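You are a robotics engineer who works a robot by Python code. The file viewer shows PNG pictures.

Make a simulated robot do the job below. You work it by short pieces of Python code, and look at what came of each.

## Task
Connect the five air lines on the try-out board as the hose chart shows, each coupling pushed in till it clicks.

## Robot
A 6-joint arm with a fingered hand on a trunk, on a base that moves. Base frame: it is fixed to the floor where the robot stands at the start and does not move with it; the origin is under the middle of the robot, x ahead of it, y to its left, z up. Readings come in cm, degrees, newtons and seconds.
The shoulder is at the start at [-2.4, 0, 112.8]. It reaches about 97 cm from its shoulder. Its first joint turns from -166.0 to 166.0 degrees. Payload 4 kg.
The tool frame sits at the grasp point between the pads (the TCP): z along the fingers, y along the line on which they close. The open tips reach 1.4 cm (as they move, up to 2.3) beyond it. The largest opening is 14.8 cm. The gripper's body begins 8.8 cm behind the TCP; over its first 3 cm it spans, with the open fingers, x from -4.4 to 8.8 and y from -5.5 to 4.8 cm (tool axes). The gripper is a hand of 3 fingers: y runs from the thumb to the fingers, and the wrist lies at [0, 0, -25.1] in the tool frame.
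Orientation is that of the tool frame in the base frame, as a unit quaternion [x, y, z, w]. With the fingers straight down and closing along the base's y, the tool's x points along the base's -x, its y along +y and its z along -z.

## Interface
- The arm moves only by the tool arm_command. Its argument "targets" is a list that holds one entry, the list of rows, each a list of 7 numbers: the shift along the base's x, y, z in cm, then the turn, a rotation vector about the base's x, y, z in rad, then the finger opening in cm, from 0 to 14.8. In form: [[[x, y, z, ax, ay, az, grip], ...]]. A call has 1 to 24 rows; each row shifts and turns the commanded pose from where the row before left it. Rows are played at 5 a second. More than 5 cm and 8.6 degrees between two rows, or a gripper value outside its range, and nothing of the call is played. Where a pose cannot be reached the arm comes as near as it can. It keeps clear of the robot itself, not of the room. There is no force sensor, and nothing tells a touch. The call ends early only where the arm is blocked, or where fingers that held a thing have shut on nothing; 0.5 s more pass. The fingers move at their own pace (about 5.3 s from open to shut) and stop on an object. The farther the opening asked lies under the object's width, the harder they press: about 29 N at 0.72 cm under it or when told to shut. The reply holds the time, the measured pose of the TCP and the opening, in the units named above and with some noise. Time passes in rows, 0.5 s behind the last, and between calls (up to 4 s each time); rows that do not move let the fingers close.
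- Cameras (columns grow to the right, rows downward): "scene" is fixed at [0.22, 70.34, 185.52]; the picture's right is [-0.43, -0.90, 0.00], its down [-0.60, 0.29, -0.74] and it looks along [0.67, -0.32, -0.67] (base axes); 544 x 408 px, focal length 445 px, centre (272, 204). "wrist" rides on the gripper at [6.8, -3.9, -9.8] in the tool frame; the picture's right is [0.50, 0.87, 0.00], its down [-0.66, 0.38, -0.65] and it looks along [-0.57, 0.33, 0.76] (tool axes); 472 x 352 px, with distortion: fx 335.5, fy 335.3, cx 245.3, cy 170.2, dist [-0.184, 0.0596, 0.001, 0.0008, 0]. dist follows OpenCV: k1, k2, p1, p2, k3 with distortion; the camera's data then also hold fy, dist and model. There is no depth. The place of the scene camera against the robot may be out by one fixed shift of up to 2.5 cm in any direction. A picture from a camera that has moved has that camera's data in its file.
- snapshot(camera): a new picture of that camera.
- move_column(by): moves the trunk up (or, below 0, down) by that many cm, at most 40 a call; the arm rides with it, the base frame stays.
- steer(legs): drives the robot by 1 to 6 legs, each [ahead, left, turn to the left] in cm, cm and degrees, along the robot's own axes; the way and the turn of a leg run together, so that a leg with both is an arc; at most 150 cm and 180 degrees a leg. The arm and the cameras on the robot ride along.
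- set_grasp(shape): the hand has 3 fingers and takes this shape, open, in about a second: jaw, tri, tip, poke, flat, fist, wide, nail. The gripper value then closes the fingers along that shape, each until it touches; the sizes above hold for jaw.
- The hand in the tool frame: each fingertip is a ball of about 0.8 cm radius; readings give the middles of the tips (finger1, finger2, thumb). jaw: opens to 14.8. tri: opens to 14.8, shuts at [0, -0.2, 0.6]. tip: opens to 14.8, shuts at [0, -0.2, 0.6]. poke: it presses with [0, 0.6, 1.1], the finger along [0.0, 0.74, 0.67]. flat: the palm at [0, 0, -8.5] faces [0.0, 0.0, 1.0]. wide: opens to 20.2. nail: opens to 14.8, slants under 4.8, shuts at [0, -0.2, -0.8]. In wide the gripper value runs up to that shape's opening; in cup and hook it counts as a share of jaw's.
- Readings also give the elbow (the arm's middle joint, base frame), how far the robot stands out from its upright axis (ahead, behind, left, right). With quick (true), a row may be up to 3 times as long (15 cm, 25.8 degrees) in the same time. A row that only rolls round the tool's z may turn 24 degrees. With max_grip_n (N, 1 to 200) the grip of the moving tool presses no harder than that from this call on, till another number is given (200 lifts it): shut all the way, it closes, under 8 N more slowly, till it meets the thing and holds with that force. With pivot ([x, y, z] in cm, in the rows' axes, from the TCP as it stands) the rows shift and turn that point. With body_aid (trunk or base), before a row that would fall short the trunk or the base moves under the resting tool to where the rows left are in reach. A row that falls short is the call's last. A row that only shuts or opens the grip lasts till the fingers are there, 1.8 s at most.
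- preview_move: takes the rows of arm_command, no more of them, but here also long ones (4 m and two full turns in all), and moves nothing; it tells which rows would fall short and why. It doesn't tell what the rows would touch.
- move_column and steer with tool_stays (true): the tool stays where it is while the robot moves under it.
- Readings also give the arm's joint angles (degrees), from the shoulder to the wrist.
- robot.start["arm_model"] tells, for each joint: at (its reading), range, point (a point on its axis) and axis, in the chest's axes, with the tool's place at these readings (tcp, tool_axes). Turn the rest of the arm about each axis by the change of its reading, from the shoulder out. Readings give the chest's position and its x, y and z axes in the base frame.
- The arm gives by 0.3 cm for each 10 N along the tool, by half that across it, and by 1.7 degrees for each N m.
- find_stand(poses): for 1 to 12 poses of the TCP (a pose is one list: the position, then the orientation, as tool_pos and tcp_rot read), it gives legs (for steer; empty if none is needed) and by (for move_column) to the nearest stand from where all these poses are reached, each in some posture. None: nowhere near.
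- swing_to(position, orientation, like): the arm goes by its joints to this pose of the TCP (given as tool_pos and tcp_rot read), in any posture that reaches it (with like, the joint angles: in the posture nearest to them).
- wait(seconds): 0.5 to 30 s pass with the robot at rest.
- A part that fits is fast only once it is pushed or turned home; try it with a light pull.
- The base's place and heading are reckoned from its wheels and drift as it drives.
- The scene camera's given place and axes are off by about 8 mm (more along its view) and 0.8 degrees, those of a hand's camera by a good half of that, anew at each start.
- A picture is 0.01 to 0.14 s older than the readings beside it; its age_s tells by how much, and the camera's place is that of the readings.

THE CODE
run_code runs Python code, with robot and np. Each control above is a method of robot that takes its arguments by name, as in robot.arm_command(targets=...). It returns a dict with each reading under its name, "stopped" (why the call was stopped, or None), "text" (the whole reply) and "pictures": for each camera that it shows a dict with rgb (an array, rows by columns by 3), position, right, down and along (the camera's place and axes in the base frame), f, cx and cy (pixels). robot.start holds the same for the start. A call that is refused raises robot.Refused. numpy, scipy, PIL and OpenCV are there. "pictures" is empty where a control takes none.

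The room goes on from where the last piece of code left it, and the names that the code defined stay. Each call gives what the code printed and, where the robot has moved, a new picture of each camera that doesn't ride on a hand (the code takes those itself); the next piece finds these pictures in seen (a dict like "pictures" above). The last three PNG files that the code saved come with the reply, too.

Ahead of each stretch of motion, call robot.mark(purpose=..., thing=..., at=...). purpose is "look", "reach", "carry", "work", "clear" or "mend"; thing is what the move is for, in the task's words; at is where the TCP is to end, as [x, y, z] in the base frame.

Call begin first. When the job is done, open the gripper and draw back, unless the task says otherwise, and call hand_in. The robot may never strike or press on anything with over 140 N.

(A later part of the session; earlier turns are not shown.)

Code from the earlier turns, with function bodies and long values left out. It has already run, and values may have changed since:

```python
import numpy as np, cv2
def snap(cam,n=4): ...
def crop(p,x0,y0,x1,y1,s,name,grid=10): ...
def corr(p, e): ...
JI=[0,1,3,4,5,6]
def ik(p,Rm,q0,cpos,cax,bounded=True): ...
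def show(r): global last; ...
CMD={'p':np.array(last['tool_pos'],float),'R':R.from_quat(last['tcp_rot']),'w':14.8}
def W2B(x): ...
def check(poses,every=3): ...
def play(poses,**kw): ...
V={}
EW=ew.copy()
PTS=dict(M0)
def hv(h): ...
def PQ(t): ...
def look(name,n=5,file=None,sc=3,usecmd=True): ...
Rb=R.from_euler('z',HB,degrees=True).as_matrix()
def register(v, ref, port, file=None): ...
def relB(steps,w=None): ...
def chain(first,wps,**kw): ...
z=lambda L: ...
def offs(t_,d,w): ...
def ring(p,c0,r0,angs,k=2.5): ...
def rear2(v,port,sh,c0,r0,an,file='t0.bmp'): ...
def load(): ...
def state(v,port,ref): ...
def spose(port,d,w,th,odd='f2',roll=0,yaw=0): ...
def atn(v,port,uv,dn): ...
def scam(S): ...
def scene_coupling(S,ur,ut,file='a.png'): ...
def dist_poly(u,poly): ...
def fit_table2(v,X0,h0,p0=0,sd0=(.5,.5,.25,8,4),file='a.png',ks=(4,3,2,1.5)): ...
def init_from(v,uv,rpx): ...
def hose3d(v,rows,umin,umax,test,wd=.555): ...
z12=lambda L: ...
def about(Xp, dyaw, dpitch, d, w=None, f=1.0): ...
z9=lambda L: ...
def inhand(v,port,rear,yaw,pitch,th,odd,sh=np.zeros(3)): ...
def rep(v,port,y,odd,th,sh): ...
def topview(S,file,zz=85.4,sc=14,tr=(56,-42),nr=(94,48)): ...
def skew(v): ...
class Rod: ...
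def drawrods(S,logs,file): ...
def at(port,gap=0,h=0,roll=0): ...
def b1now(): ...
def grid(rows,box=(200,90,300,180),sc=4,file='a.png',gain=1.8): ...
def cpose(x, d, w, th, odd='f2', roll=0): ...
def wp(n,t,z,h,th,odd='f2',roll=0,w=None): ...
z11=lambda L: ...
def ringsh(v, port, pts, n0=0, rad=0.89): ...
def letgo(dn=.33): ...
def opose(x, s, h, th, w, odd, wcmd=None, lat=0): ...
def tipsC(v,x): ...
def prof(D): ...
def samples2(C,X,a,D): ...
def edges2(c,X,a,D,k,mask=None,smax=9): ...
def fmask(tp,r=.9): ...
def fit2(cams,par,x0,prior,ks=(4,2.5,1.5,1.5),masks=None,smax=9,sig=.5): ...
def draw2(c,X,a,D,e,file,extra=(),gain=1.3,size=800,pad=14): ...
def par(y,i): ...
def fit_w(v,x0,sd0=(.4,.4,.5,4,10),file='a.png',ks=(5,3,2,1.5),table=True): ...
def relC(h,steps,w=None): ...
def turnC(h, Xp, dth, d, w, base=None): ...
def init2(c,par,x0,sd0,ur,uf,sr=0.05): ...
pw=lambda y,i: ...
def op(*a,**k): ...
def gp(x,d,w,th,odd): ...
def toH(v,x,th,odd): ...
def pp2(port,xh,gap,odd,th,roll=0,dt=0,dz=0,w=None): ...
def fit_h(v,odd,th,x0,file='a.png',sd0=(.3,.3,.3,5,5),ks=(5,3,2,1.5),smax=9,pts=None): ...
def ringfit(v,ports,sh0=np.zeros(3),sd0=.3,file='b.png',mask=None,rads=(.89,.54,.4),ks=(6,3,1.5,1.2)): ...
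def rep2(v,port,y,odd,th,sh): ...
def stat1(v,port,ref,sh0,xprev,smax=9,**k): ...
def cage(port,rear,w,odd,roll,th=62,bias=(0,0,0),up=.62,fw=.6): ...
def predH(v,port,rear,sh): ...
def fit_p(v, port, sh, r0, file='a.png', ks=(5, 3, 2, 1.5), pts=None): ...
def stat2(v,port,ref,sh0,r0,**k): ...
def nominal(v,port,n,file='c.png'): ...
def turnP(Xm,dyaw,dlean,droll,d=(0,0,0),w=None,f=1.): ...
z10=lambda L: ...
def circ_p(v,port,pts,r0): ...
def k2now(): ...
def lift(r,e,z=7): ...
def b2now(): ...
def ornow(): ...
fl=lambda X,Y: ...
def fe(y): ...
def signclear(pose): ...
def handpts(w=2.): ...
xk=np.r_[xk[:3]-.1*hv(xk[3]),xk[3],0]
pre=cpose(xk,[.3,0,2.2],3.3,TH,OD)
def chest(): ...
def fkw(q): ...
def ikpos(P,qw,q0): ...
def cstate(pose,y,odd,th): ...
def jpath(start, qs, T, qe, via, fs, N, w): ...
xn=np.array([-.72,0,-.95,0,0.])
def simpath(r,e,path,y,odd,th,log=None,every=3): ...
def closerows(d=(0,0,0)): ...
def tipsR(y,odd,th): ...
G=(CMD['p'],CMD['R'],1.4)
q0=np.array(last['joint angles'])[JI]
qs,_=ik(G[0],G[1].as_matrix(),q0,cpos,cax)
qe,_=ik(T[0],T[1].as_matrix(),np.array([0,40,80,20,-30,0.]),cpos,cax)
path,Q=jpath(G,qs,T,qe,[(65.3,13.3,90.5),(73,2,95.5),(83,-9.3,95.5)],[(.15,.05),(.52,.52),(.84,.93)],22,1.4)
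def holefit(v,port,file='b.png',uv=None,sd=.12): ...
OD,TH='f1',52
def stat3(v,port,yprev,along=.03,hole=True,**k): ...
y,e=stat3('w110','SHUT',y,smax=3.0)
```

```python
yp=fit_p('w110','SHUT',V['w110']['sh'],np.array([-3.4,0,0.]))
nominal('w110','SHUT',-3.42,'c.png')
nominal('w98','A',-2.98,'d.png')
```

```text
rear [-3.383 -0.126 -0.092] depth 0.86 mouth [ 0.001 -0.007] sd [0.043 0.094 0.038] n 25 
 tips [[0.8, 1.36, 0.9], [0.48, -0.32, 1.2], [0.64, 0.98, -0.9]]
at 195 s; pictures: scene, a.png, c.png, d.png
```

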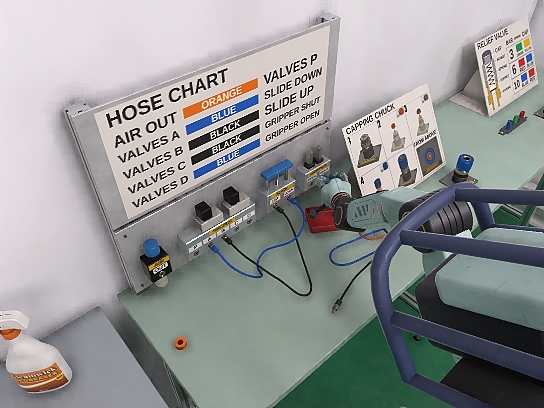

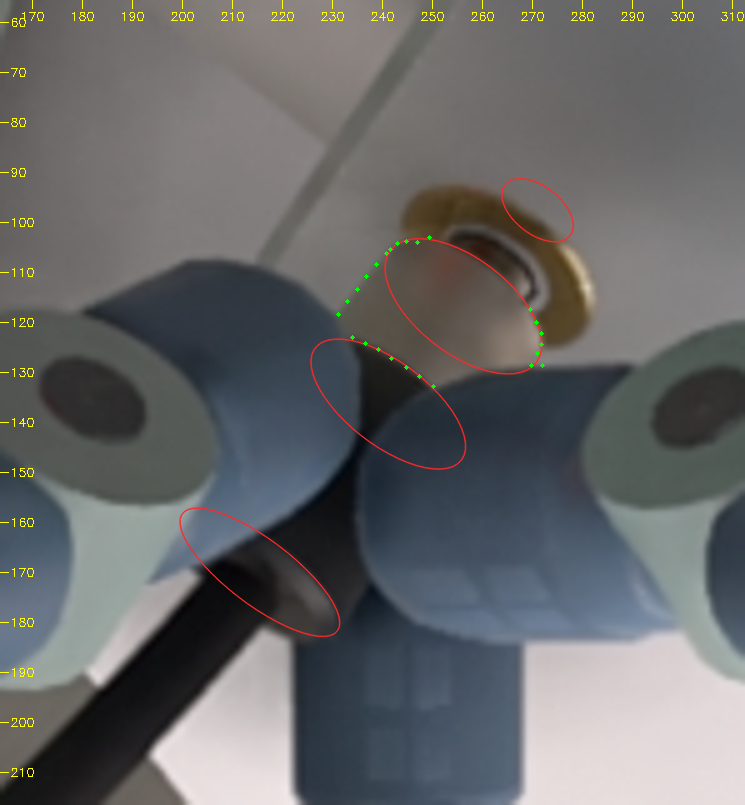

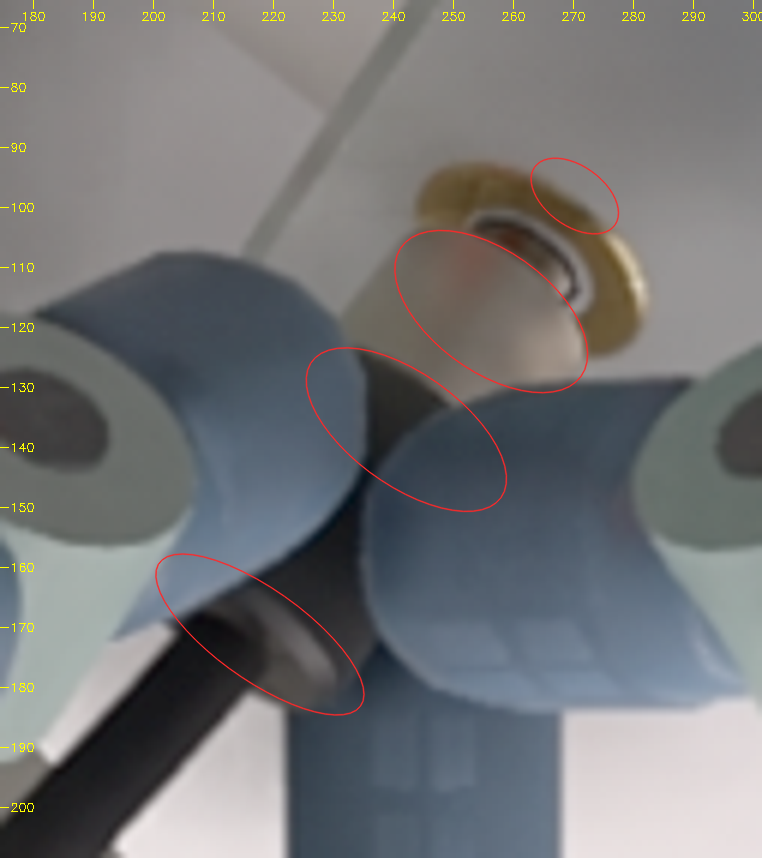

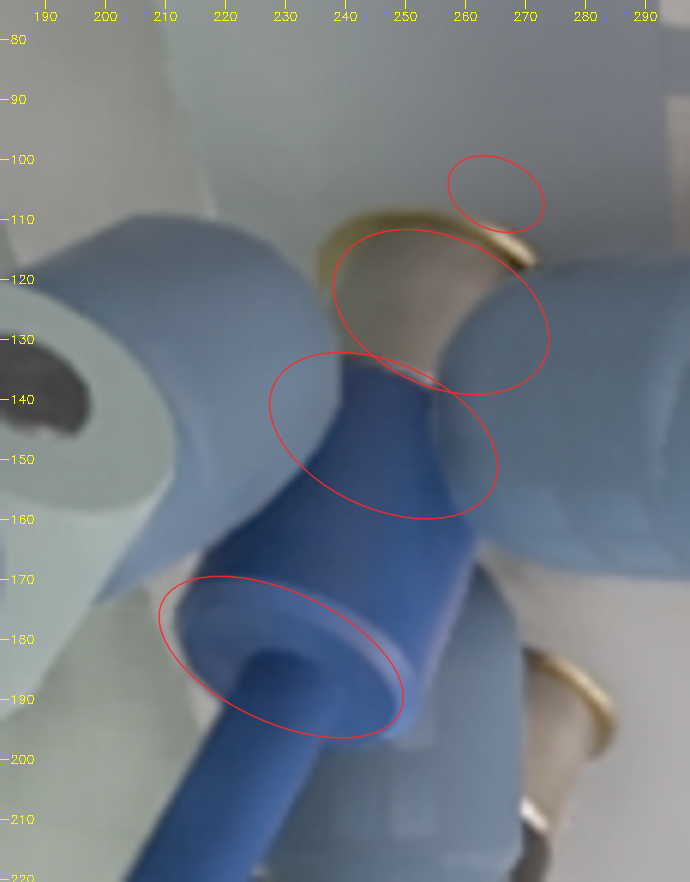

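```python
play(relB([[.1,-.01,-.02],[.25,-.03,-.07],[.25,-.03,-.07]],1.0),max_grip_n=18)
def stat4(v,port,r0,along=.03,file='c.png'):
    look(v,usecmd=False);c=corr(V[v],EW);ray=W2B(PTS[port]-c['position']);ray/=np.linalg.norm(ray)
    m=np.zeros((352,472),np.uint8);an=np.linspace(0,6.283,24);U=np.outer(np.cos(an),Rb[:,1])+np.outer(np.sin(an),Rb[:,2])
    s_=register(v,REF,port)+SHR;s_=s_-(s_@ray-along)*ray*.5;V[v]['sh']=s_
    y=fit_p(v,port,s_,np.array(r0,float));nominal(v,port,y[0],file)
    print('sh',s_,'tcp-port',W2B(V[v]['P']-PTS[port])-s_,'actual-cmd',W2B(V[v]['P']-CMD['p'])-s_,'load',load());return y
REF='w106';SHR=V['w106']['sh']
yp=stat4('w111','SHUT',[-3.2,0,0])
```

```text
stopped None | t 195.8 pos [90.39, 10.64, 94.97] rot [0.623, 0.503, 0.335, 0.496] w 1.72 
 tips [[0.0, 0.13, -0.18], [-0.96, 0.75, 0.4], [-0.09, -1.0, 0.29]] q [15.6, 27.4, 0.0, 98.7, 29.7, -32.8, -22.2]
 err(board) [-0.75  0.19  0.57] [-0.3  -0.02 -0.5 ]
face shift [-0.023 -0.029  0.126] corr 0.96 n 8408
rear [-3.418 -0.038 -0.099] depth 0.82 mouth [ 0.004 -0.023] sd [0.056 0.227 0.033] n 17 
 tips [[1.08, 1.14, 0.83], [1.26, -0.06, 1.43], [1.22, 0.98, -0.38]]
sh [-0.108 -0.118  0.136] tcp-port [-2.102  1.097  0.546] actual-cmd [-0.557  0.37   0.356] load 18
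at 196 s; pictures: scene, a.png, c.png
```

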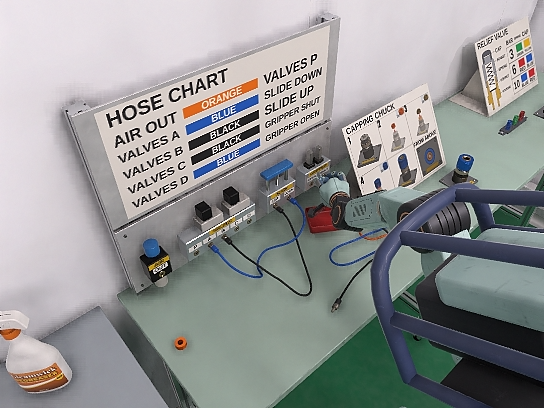

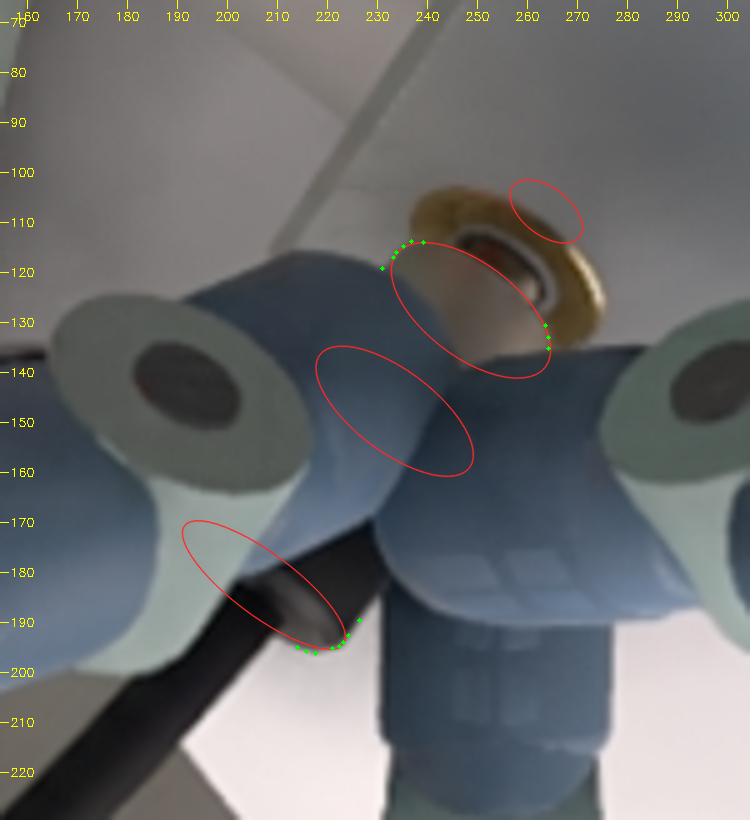

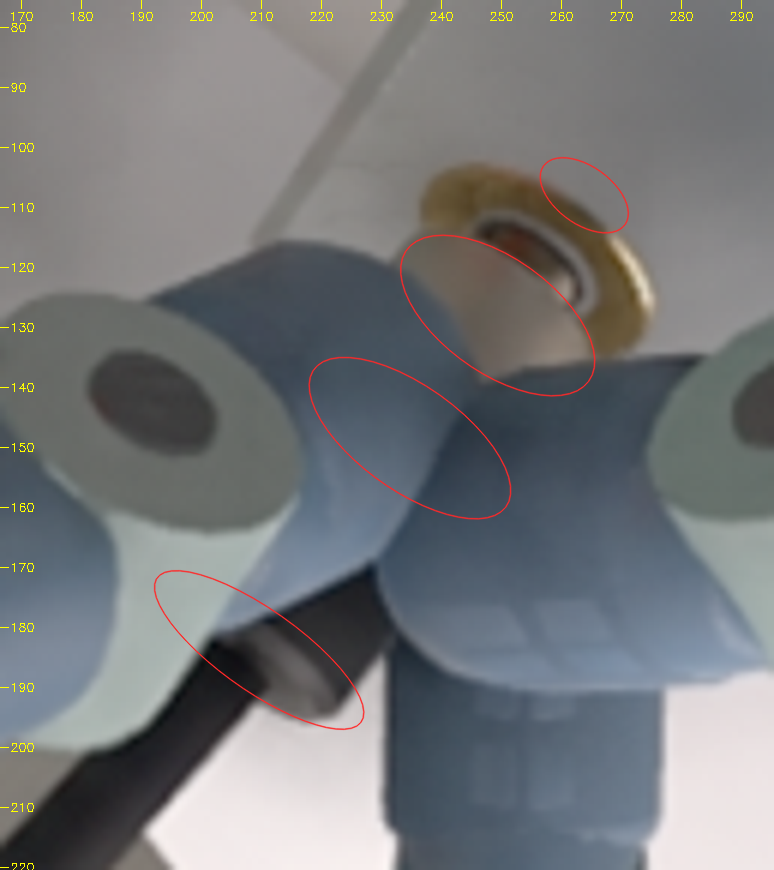

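```python
B0=np.array([-.04,.11,-.04])+V['w107']['sh']   # arm's landing error, unloaded
shm=np.mean([V[k]['sh'] for k in ('w106','w107','w108')],0);b=np.array([-.04,.115,-.04])
cg=cage('SHUT',[-3.45,0,-.12],2.9,'f1',-60,62,bias=-b)
p1=CMD['p']+Rb@[-.45,.22,.36]
first=[(p1,CMD['R'],1.5),(p1+Rb@[-.08,.03,.04],CMD['R'],2.3),(p1+Rb@[-.08,.03,.04],CMD['R'],2.9)]
path=chain(first,[(cg[0],cg[1].as_matrix(),2.9)],vmax=.5,wmax=3.5)
print([round(signclear(p),1) for p in path]);check(path,2)
robot.mark(purpose='work',thing='black hose coupling into GRIPPER SHUT',at=cg[0].round(1).tolist())
play(path,max_grip_n=12)
yp=stat4('w112','SHUT',[-3.45,0,-.15])
```

```text
[np.float64(2.4), np.float64(2.1), np.float64(1.8), np.float64(1.7), np.float64(1.4), np.float64(1.1), np.float64(0.9)]
1 tcp [ 90.1 -13.9  94.8] cam [84.5 -2.8 93.3] wr [ 69.8  -1.2 102. ] q [ 16.  27.  99.  28. -32. -21.] e 0.0 dq 0
3 tcp [ 90.  -14.   94.7] cam [84.2 -3.  93.2] wr [ 69.3  -1.7 101.7] q [ 16.  27.  99.  25. -33. -18.] e 0.0 dq 4
5 tcp [ 89.5 -14.4  94.5] cam [82.9 -3.9 92.7] wr [ 67.6  -3.7 100.6] q [ 19.  28. 102.  10. -36.  -6.] e 0.0 dq 7
6 tcp [ 89.4 -14.5  94.4] cam [82.6 -4.1 92.6] wr [ 67.3  -4.3 100.3] q [ 20.  28. 102.   7. -37.  -3.] e 0.0 dq 3
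stopped None | t 198.3 pos [90.07, 9.99, 94.61] rot [0.585, 0.527, 0.387, 0.481] w 2.96 
 tips [[2.45, 1.36, 0.79], [-1.86, 1.1, 0.62], [0.04, -2.18, 0.63]] q [19.9, 27.1, 0.0, 102.5, 6.7, -36.9, -3.4]
 err(board) [ 0.04 -0.05  0.17] [-0.09  0.29  0.06]
face shift [ 0.019 -0.024 -0.001] corr 0.94 n 10829
rear [-3.23  -0.461 -0.126] depth 1.01 mouth [ 0.017 -0.023] sd [0.035 0.058 0.008] n 65 
 tips [[2.76, 2.35, 1.4], [0.26, -1.15, 1.49], [0.4, 0.7, -1.92]]
sh [-0.064 -0.118  0.009] tcp-port [-2.781  0.514  0.301] actual-cmd [0.029 0.092 0.071] load 0
at 198 s; pictures: scene, a.png, c.png
```

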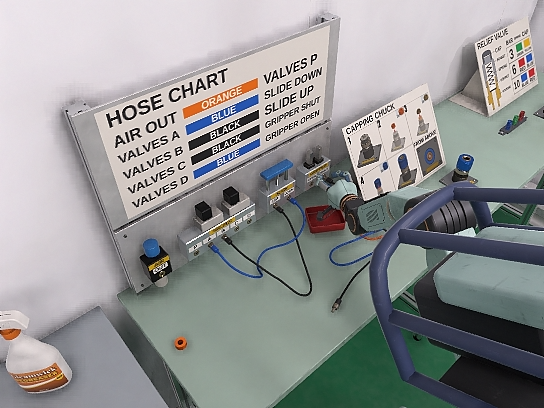

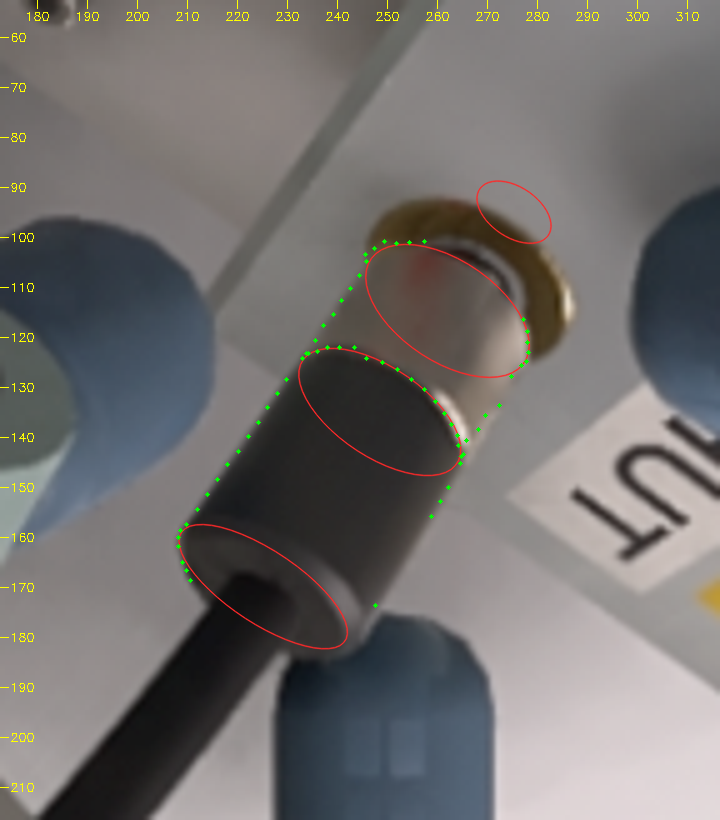

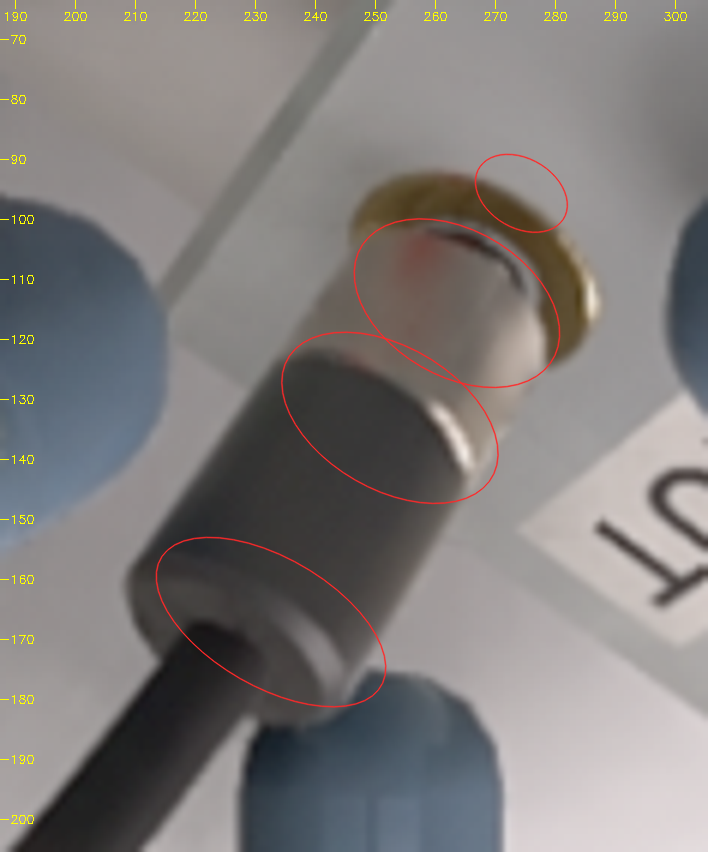

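```python
p=CMD['p']+Rb@[.05,-.15,-.1]
play([(p,CMD['R'],2.5),(p,CMD['R'],1.2),(p+Rb@[0,.04,.04],CMD['R'],1.2),(p+Rb@[0,.08,.08],CMD['R'],1.2)],max_grip_n=12)
yp=stat4('w113','SHUT',[-3.35,0,0]);print(signclear((CMD['p'],CMD['R'],1.7)))
```

```text
stopped None | t 200.2 pos [90.15, 9.98, 94.34] rot [0.585, 0.527, 0.387, 0.481] w 1.76 
 tips [[1.13, 0.69, 0.43], [-1.0, 0.68, 0.38], [-0.06, -1.48, 0.44]] q [20.0, 27.3, 0.0, 102.4, 6.6, -36.9, -3.4]
 err(board) [ 0.06 -0.01 -0.08] [-0.09  0.29  0.06]
face shift [ 0.025  0.008 -0.069] corr 0.96 n 9649
rear [-3.142 -0.403 -0.018] depth 1.1 mouth [0.016 0.023] sd [0.049 0.086 0.019] n 28 
 tips [[1.5, 1.5, 0.78], [0.38, -0.42, 0.91], [0.45, 0.62, -1.3]]
sh [-0.049 -0.096 -0.058] tcp-port [-2.714  0.442  0.206] actual-cmd [ 0.046  0.09  -0.004] load -1
1.190992243348191
at 200 s; pictures: scene, a.png, c.png
```

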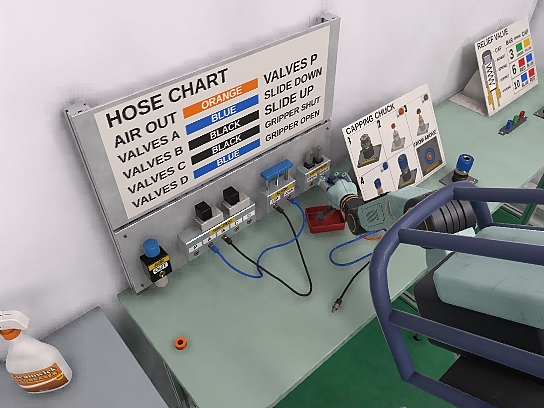

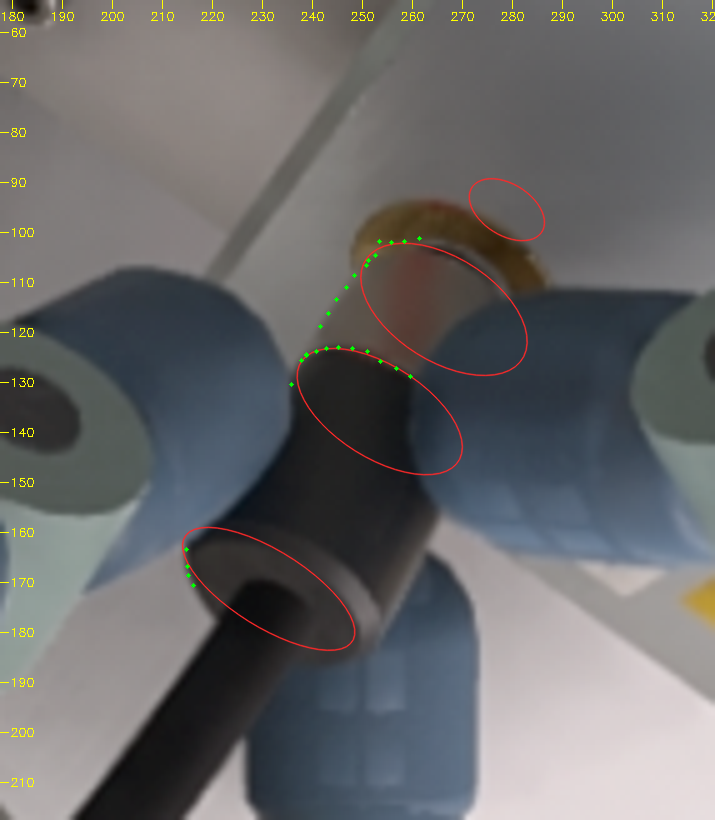

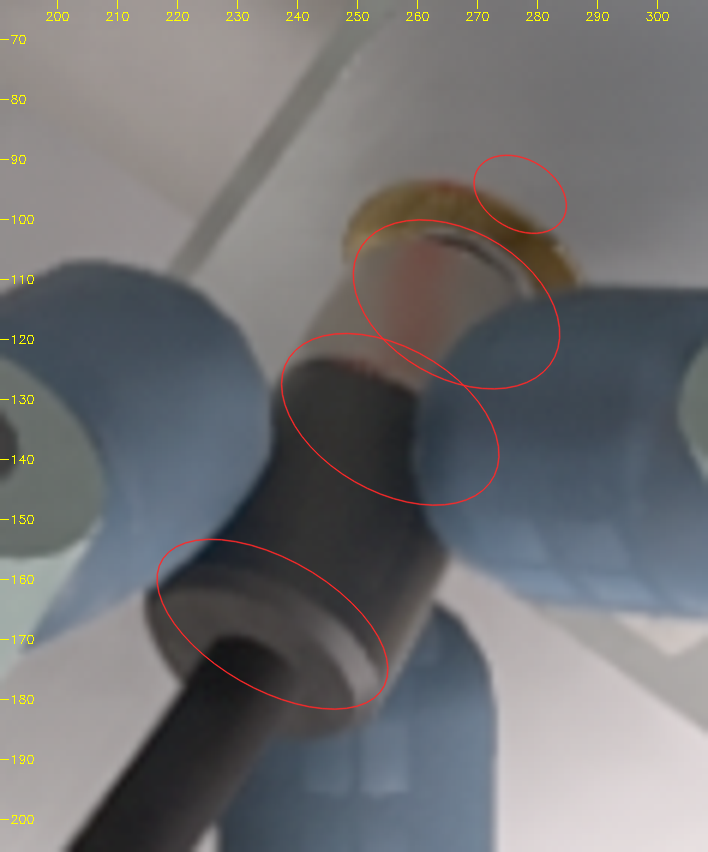

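```python
Xm=PTS['SHUT']+Rb@[.4,0,0]
play([turnP(Xm,1.0*.866,1.0*.5,0,(.8,-.05,-.25),1.1,f) for f in (.15,.45,.75,1)],max_grip_n=17)
yp=stat4('w114','SHUT',[-3.3,0,0]);nominal('w114','SHUT',-3.3,'c.png');print(signclear((CMD['p'],CMD['R'],1.7)))
```

```text
stopped None | t 201.5 pos [90.34, 10.03, 94.31] rot [0.58, 0.525, 0.395, 0.482] w 1.87 
 tips [[0.96, 0.73, 0.28], [-1.09, 0.59, 0.47], [0.05, -1.42, 0.47]] q [20.1, 28.1, 0.0, 102.0, 5.1, -38.0, -2.1]
 err(board) [-0.54  0.08  0.17] [-0.12 -0.17 -0.25]
face shift [ 0.044 -0.015 -0.076] corr 0.96 n 8479
rear [-3.268 -0.056 -0.05 ] depth 0.97 mouth [-0.002 -0.017] sd [0.041 0.081 0.013] n 31 
 tips [[1.52, 1.28, 0.84], [0.72, -0.67, 0.85], [0.81, 0.33, -1.25]]
sh [-0.039 -0.109 -0.067] tcp-port [-2.525  0.513  0.145] actual-cmd [-0.558  0.258  0.213] load 15
1.5607565579999743
at 202 s; pictures: scene, a.png, c.png
```

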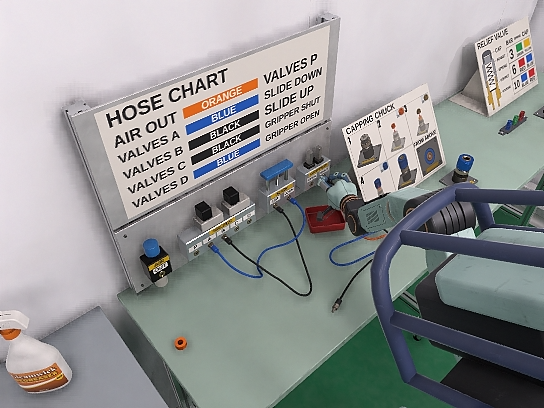

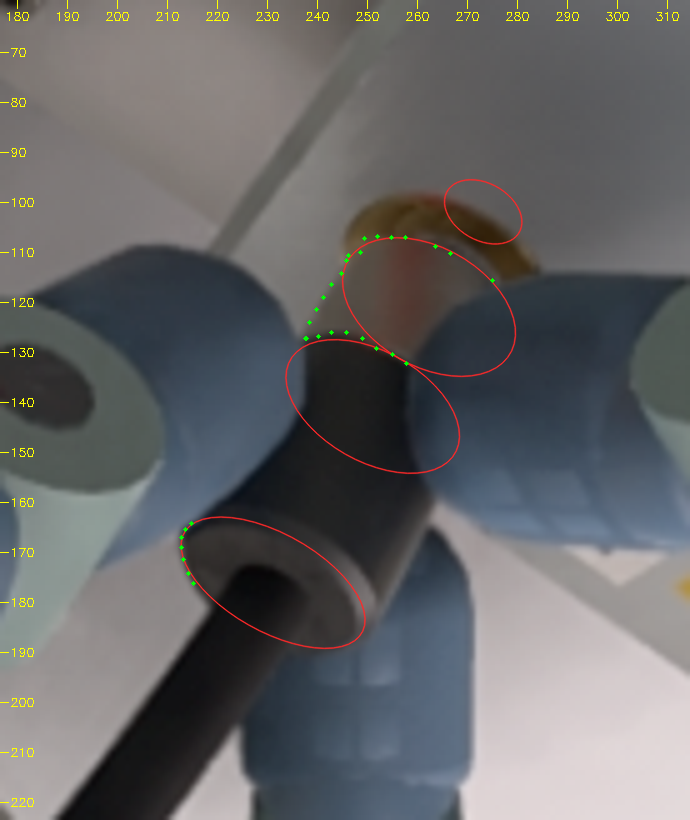

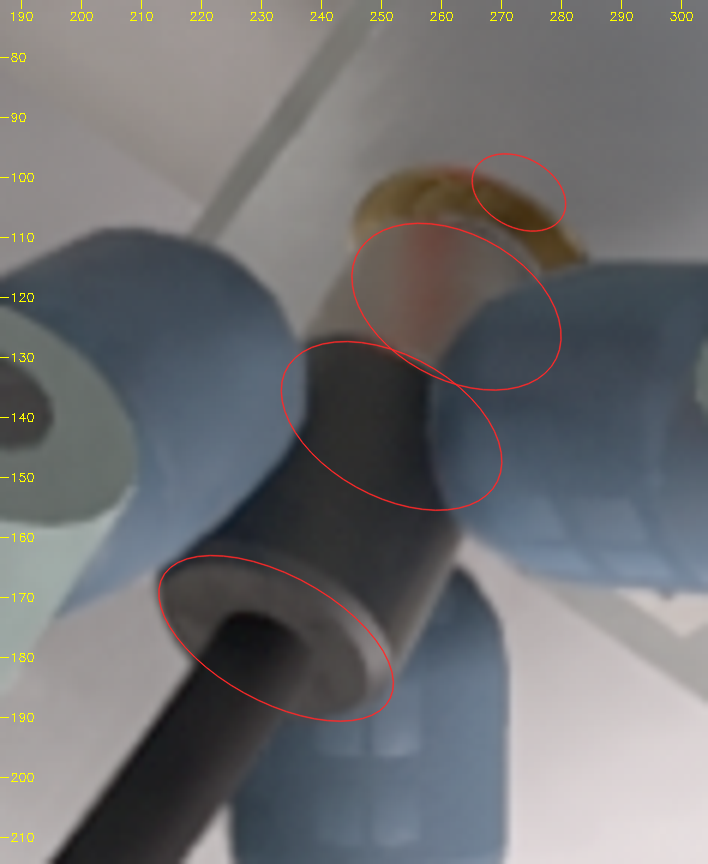

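```python
play(relB([[.2,-.03,-.04],[.2,-.02,-.04],[.2,-.02,-.04]],1.1),max_grip_n=20)
yp=stat4('w115','SHUT',[-3.05,0,0]);nominal('w115','SHUT',-3.03,'c.png')
```

```text
stopped None | t 202.5 pos [90.67, 10.16, 94.42] rot [0.579, 0.525, 0.396, 0.482] w 1.88 
 tips [[0.96, 0.73, 0.28], [-1.18, 0.5, 0.4], [0.03, -1.42, 0.41]] q [20.0, 28.7, 0.0, 100.9, 5.2, -37.7, -2.2]
 err(board) [-0.78  0.19  0.4 ] [-0.14 -0.28 -0.13]
face shift [-0.053 -0.002  0.089] corr 0.94 n 6872
rear [-2.887 -0.079 -0.099] depth 1.35 mouth [ 0.004 -0.017] sd [0.05  0.101 0.015] n 26 
 tips [[1.6, 1.29, 0.87], [0.76, -0.75, 0.8], [0.75, 0.38, -1.2]]
sh [-0.12  -0.114  0.102] tcp-port [-2.094  0.511  0.136] actual-cmd [-0.727  0.327  0.323] load 22
at 203 s; pictures: scene, a.png, c.png
```

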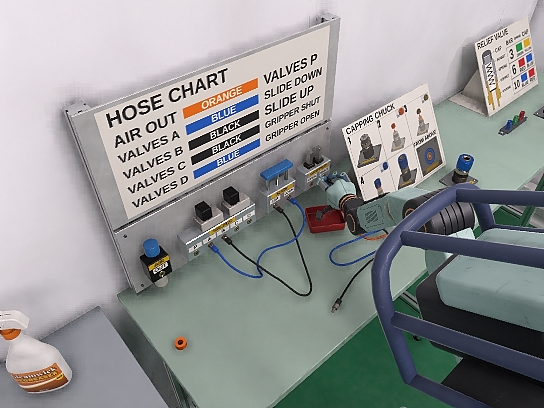

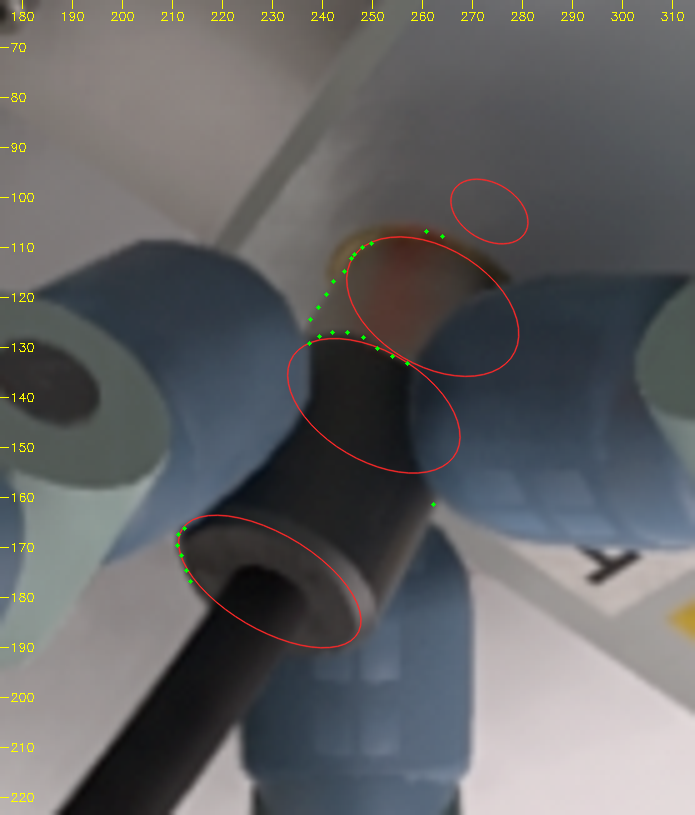

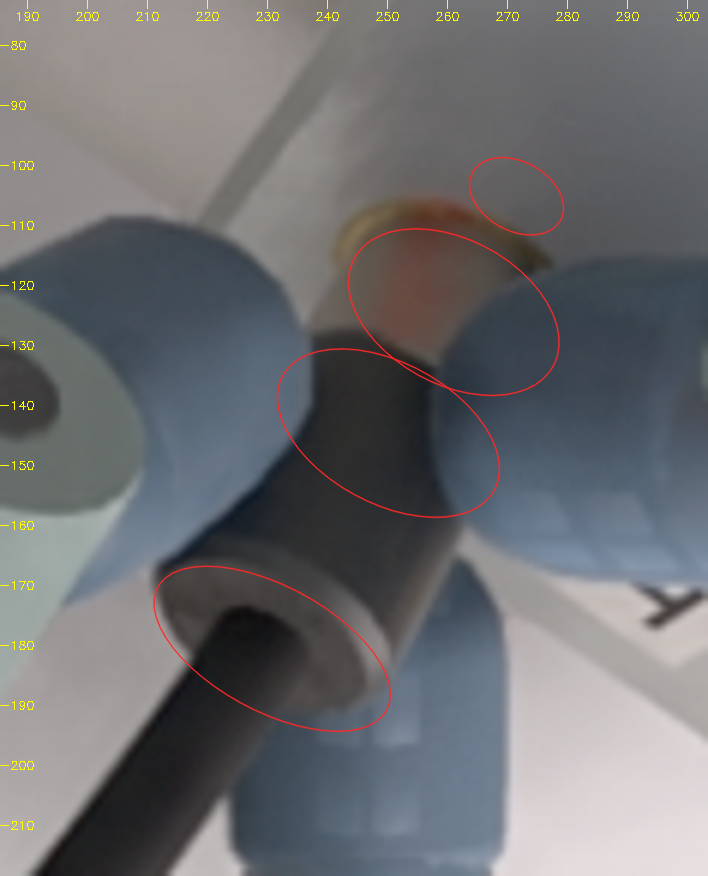

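```python
play(relB([[-.4,.11,.19],[-.4,.1,.18],[-.35,.08,.13]]))
yp=stat4('w116','SHUT',[-2.95,0,0]);nominal('w116','SHUT',-2.98,'c.png')
S=snap('scene',5);topview(S,'b.png')
```

```text
stopped None | t 203.6 pos [90.39, 10.08, 94.55] rot [0.58, 0.527, 0.394, 0.481] w 1.85 
 tips [[0.98, 0.59, 0.34], [-1.13, 0.72, 0.46], [0.03, -1.42, 0.41]] q [20.2, 27.8, 0.0, 101.9, 4.9, -37.6, -1.9]
 err(board) [ 0.08 -0.1   0.03] [-0.13  0.08 -0.12]
face shift [-0.107  0.049  0.051] corr 0.94 n 7431
rear [-2.637 -0.481  0.121] depth 1.6 mouth [0.02  0.008] sd [0.049 0.081 0.019] n 24 
 tips [[1.35, 1.57, 0.77], [0.26, -0.23, 0.73], [0.59, 0.75, -1.26]]
sh [-0.148 -0.093  0.069] tcp-port [-2.296  0.536  0.254] actual-cmd [ 0.221  0.061 -0.059] load -7
at 204 s; pictures: scene, a.png, c.png, b.png
```

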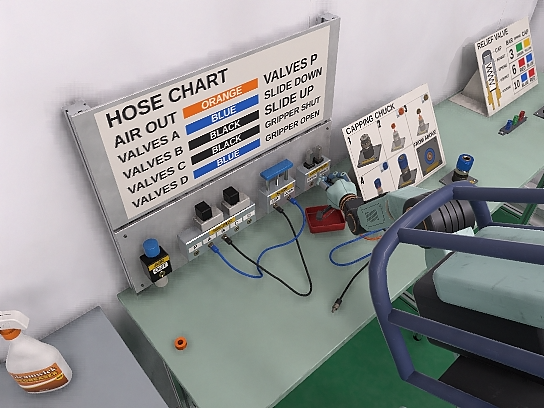

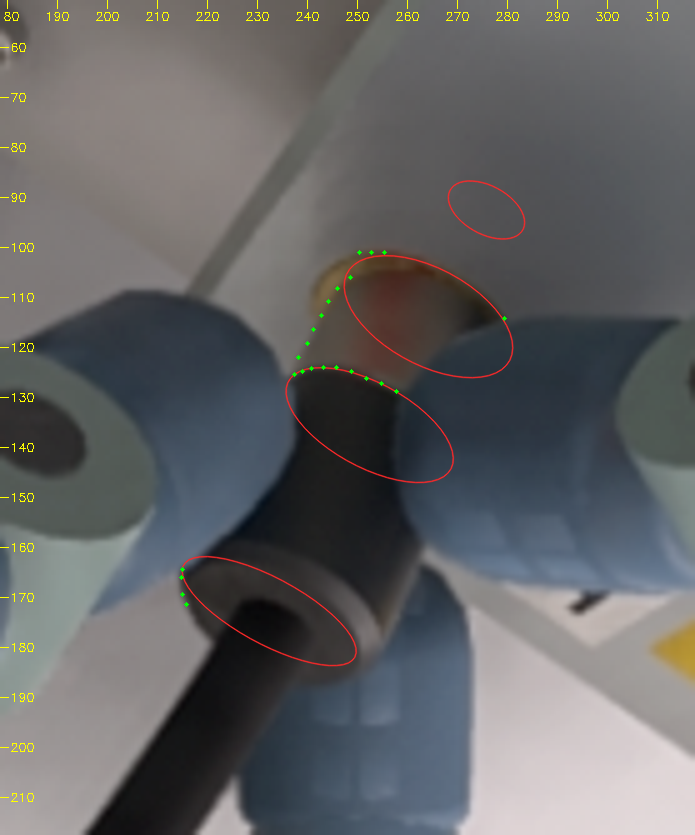

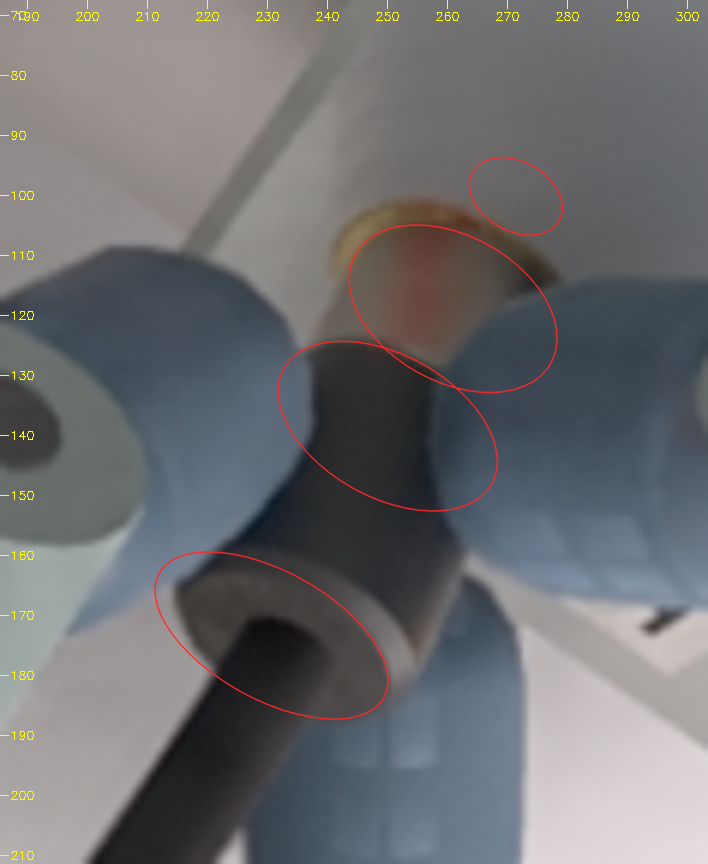

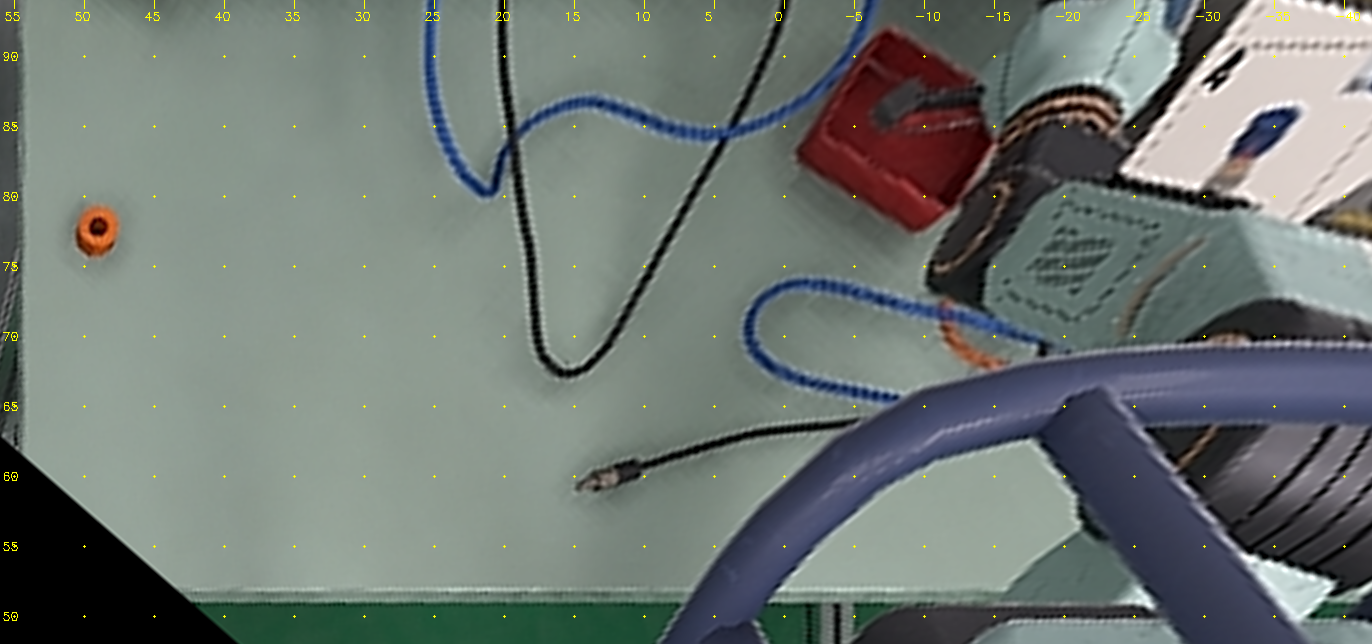

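```python
play(relB([[-.22,.04,.03]]))
yp=stat4('w117','SHUT',[-2.95,0,0]);nominal('w117','SHUT',-2.98,'c.png')
crop(S,315,285,375,330,14,'b.png')
cpos,cax=chest()
def both(P,Rm):
    o=[]
    for qi in ([20,25,100,40,40,-40.],[20,25,100,20,-30,0.]):
        q,e=ik(P,Rm,np.array(qi),cpos,cax,bounded=False);o.append(((q+180)%360-180).round(0))
    q=o[0].copy();q2=q.copy();q2[3]=(q[3]+360)%360-180;q2[4]*=-1;q2[5]=(q[5]+360)%360-180
    return (q,q2) if q[4]>0 else (q2,q)
for roll in (-30,-20,-10,0,10,20,30):
    for th in (52,63):
        T=cage('C',[-3.5,0,0],2.8,'f1',roll,th);print(roll,th,*both(T[0],T[1].as_matrix()))
```

```text
stopped None | t 204.1 pos [90.5, 10.1, 94.47] rot [0.578, 0.527, 0.396, 0.481] w 1.77 
 tips [[0.98, 0.59, 0.34], [-1.07, 0.62, 0.33], [0.0, -1.41, 0.45]] q [20.2, 27.7, 0.0, 102.1, 4.9, -37.8, -1.9]
 err(board) [ 0.41 -0.15 -0.08] [-0.18 -0.14  0.11]
face shift [0.055 0.031 0.009] corr 0.94 n 7713
rear [-2.639 -0.424  0.165] depth 1.6 mouth [0.013 0.014] sd [0.047 0.081 0.017] n 28 
 tips [[1.28, 1.44, 0.73], [0.23, -0.39, 0.78], [0.61, 0.69, -1.31]]
sh [-0.024 -0.068  0.019] tcp-port [-2.302  0.509  0.278] actual-cmd [ 0.434 -0.006 -0.065] load -11
-30 52 [-18.  22.  97. -94.  35. 138.] [-18.  22.  97.  86. -35. -42.]
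-30 63 [ -16.   21.  105. -125.   36.  167.] [-16.  21. 105.  55. -36. -13.]
-20 52 [-15.  20.  98. -91.  26. 142.] [-15.  20.  98.  89. -26. -38.]
-20 63 [ -14.   19.  106. -130.   30. -180.] [-14.  19. 106.  50. -30.  -0.]
-10 52 [-12.  18.  99. -90.  17. 148.] [-12.  18.  99.  90. -17. -32.]
-10 63 [ -12.   18.  106. -139.   25. -164.] [-12.  18. 106.  41. -25.  16.]
0 52 [ -9.  17. 100. -93.   8. 157.] [ -9.  17. 100.  87.  -8. -23.]
0 63 [  -9.   18.  107. -155.   21. -141.] [ -9.  18. 107.  25. -21.  39.]
10 52 [ -6.  17. 101. 149.   2. -79.] [ -6.  17. 101. -31.  -2. 101.]
10 63 [  -7.   17.  108. -174.   21. -115.] [ -7.  17. 108.   6. -21.  65.]
20 52 [ -2.  17. 101. 113.  11. -36.] [ -2.  17. 101. -67. -11. 144.]
20 63 [ -4.  18. 108. 167.  23. -89.] [ -4.  18. 108. -13. -23.  91.]
30 52 [  1.  18. 102. 112.  20. -29.] [  1.  18. 102. -68. -20. 151.]
30 63 [ -2.  18. 109. 155.  28. -70.] [ -2.  18. 109. -25. -28. 110.]
at 204 s; pictures: scene, a.png, c.png, b.png
```

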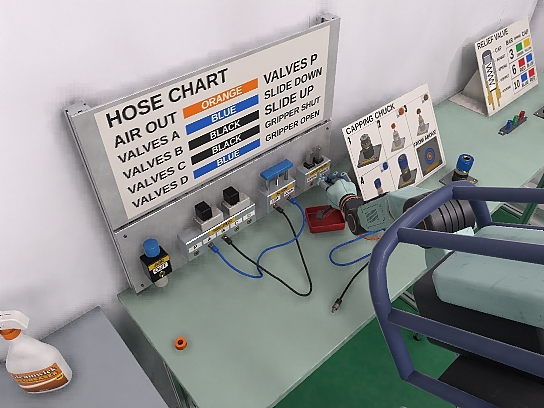

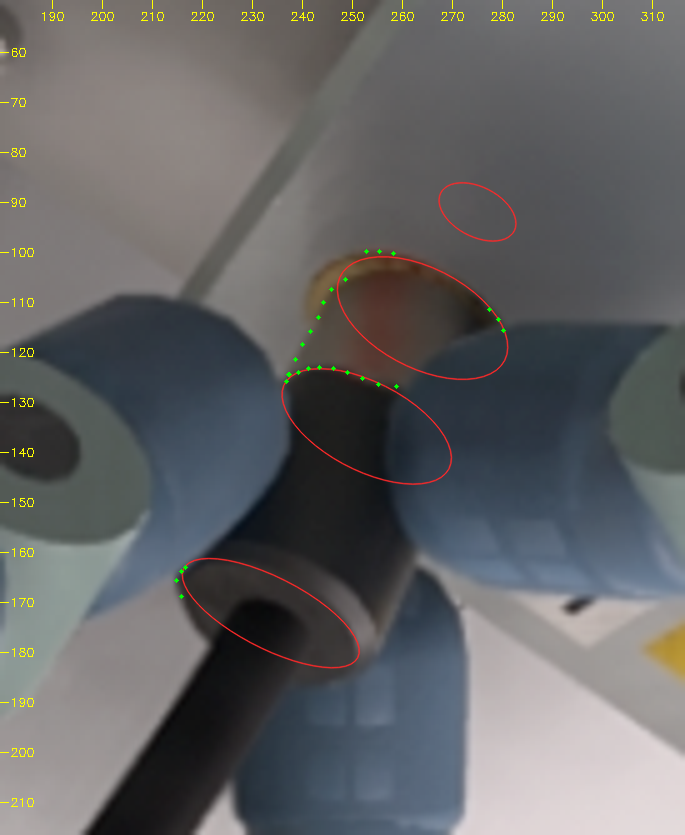

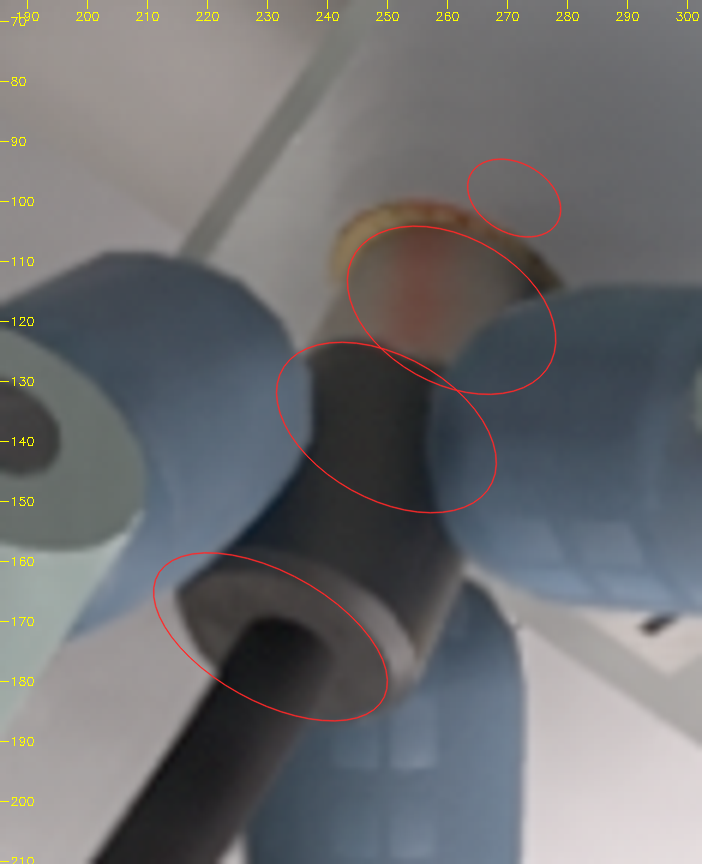

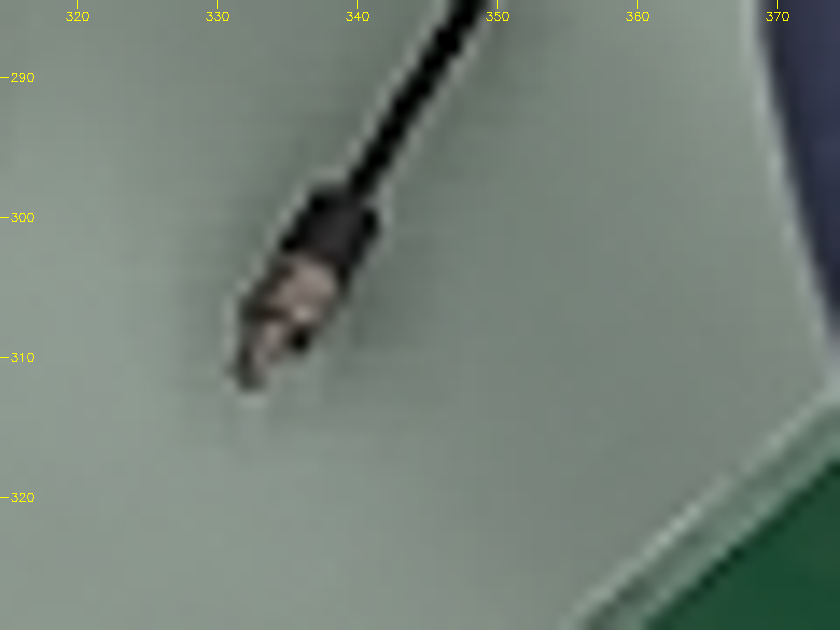

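```python
xs=scene_coupling(S,(339.3,298.8),(332.1,311.8));xk=np.r_[xs,0];xk[:3]-=.1*hv(xk[3])
pre=PQ(cpose(xk,[.3,0,2.2],3.1,52,'f1'));qe,e=ik(pre[0],pre[1].as_matrix(),np.array([25,18,113,59,72,-82.]),cpos,cax);print(qe,e,W2B(pre[0]))
def release(roll,back=(.42,-.08,-.08)):
    up=np.array([0,-np.sin(np.radians(roll)),np.cos(np.radians(roll))]);p=CMD['p']+Rb@np.array(back);n_=np.array([1.,0,0])
    return [(p,CMD['R'],1.8),(p,CMD['R'],2.4),(p+Rb@(-.3*n_),CMD['R'],2.8),(p+Rb@(-1.0*n_+.2*up),CMD['R'],3.0),(p+Rb@(-2.0*n_+1.2*up),CMD['R'],3.1)]
first=release(-70);G=first[-1];q0=np.array(last['joint angles'])[JI];qs,_=ik(G[0],G[1].as_matrix(),q0,cpos,cax)
path,Q=jpath(G,qs,pre,qe,[(83,-8,97),(70,3.5,96),(61.5,10,91.5)],[(.17,.08),(.52,.52),(.87,.96)],24,3.1)
def showp(path,Q,prev,y=xn,odd='f1',th=52):
  for p,q in zip(path,Q):
    c,e=cstate(p,y,odd,th);X=(p[0]+p[1].apply(handpts(p[2])))@Rb
    print(c.round(1),e.round(0),q.round(0),'sign',round(signclear(p),1),'zmin',X[:,2].min().round(1),'step',np.linalg.norm(p[0]-prev[0]).round(1),np.degrees((p[1]*prev[1].inv()).magnitude()).round(1));prev=p
print([round(signclear(p),1) for p in first]);showp(path,Q,G)
```

```text
Traceback (most recent call last):
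  File "code207", line 1, in <module>
    xs=scene_coupling(S,(339.3,298.8),(332.1,311.8));xk=np.r_[xs,0];xk[:3]-=.1*hv(xk[3])
  File "code71", line 8, in scene_coupling
    c=scam(S);xr=onz(c,*ur,ZC);xt=onz(c,*ut,ZC);d=xt-xr;h=np.degrees(np.arctan2(d[1],d[0]))
                 ~~~^^^^^^^^^^
  File "code2", line 40, in onz
    o,d=ray(p,u,v); return o+d*(z-o[2])/d[2]
        ~~~^^^^^^^
TypeError: 'numpy.ndarray' object is not callable
at 204 s; pictures: none, as the robot has not moved
```

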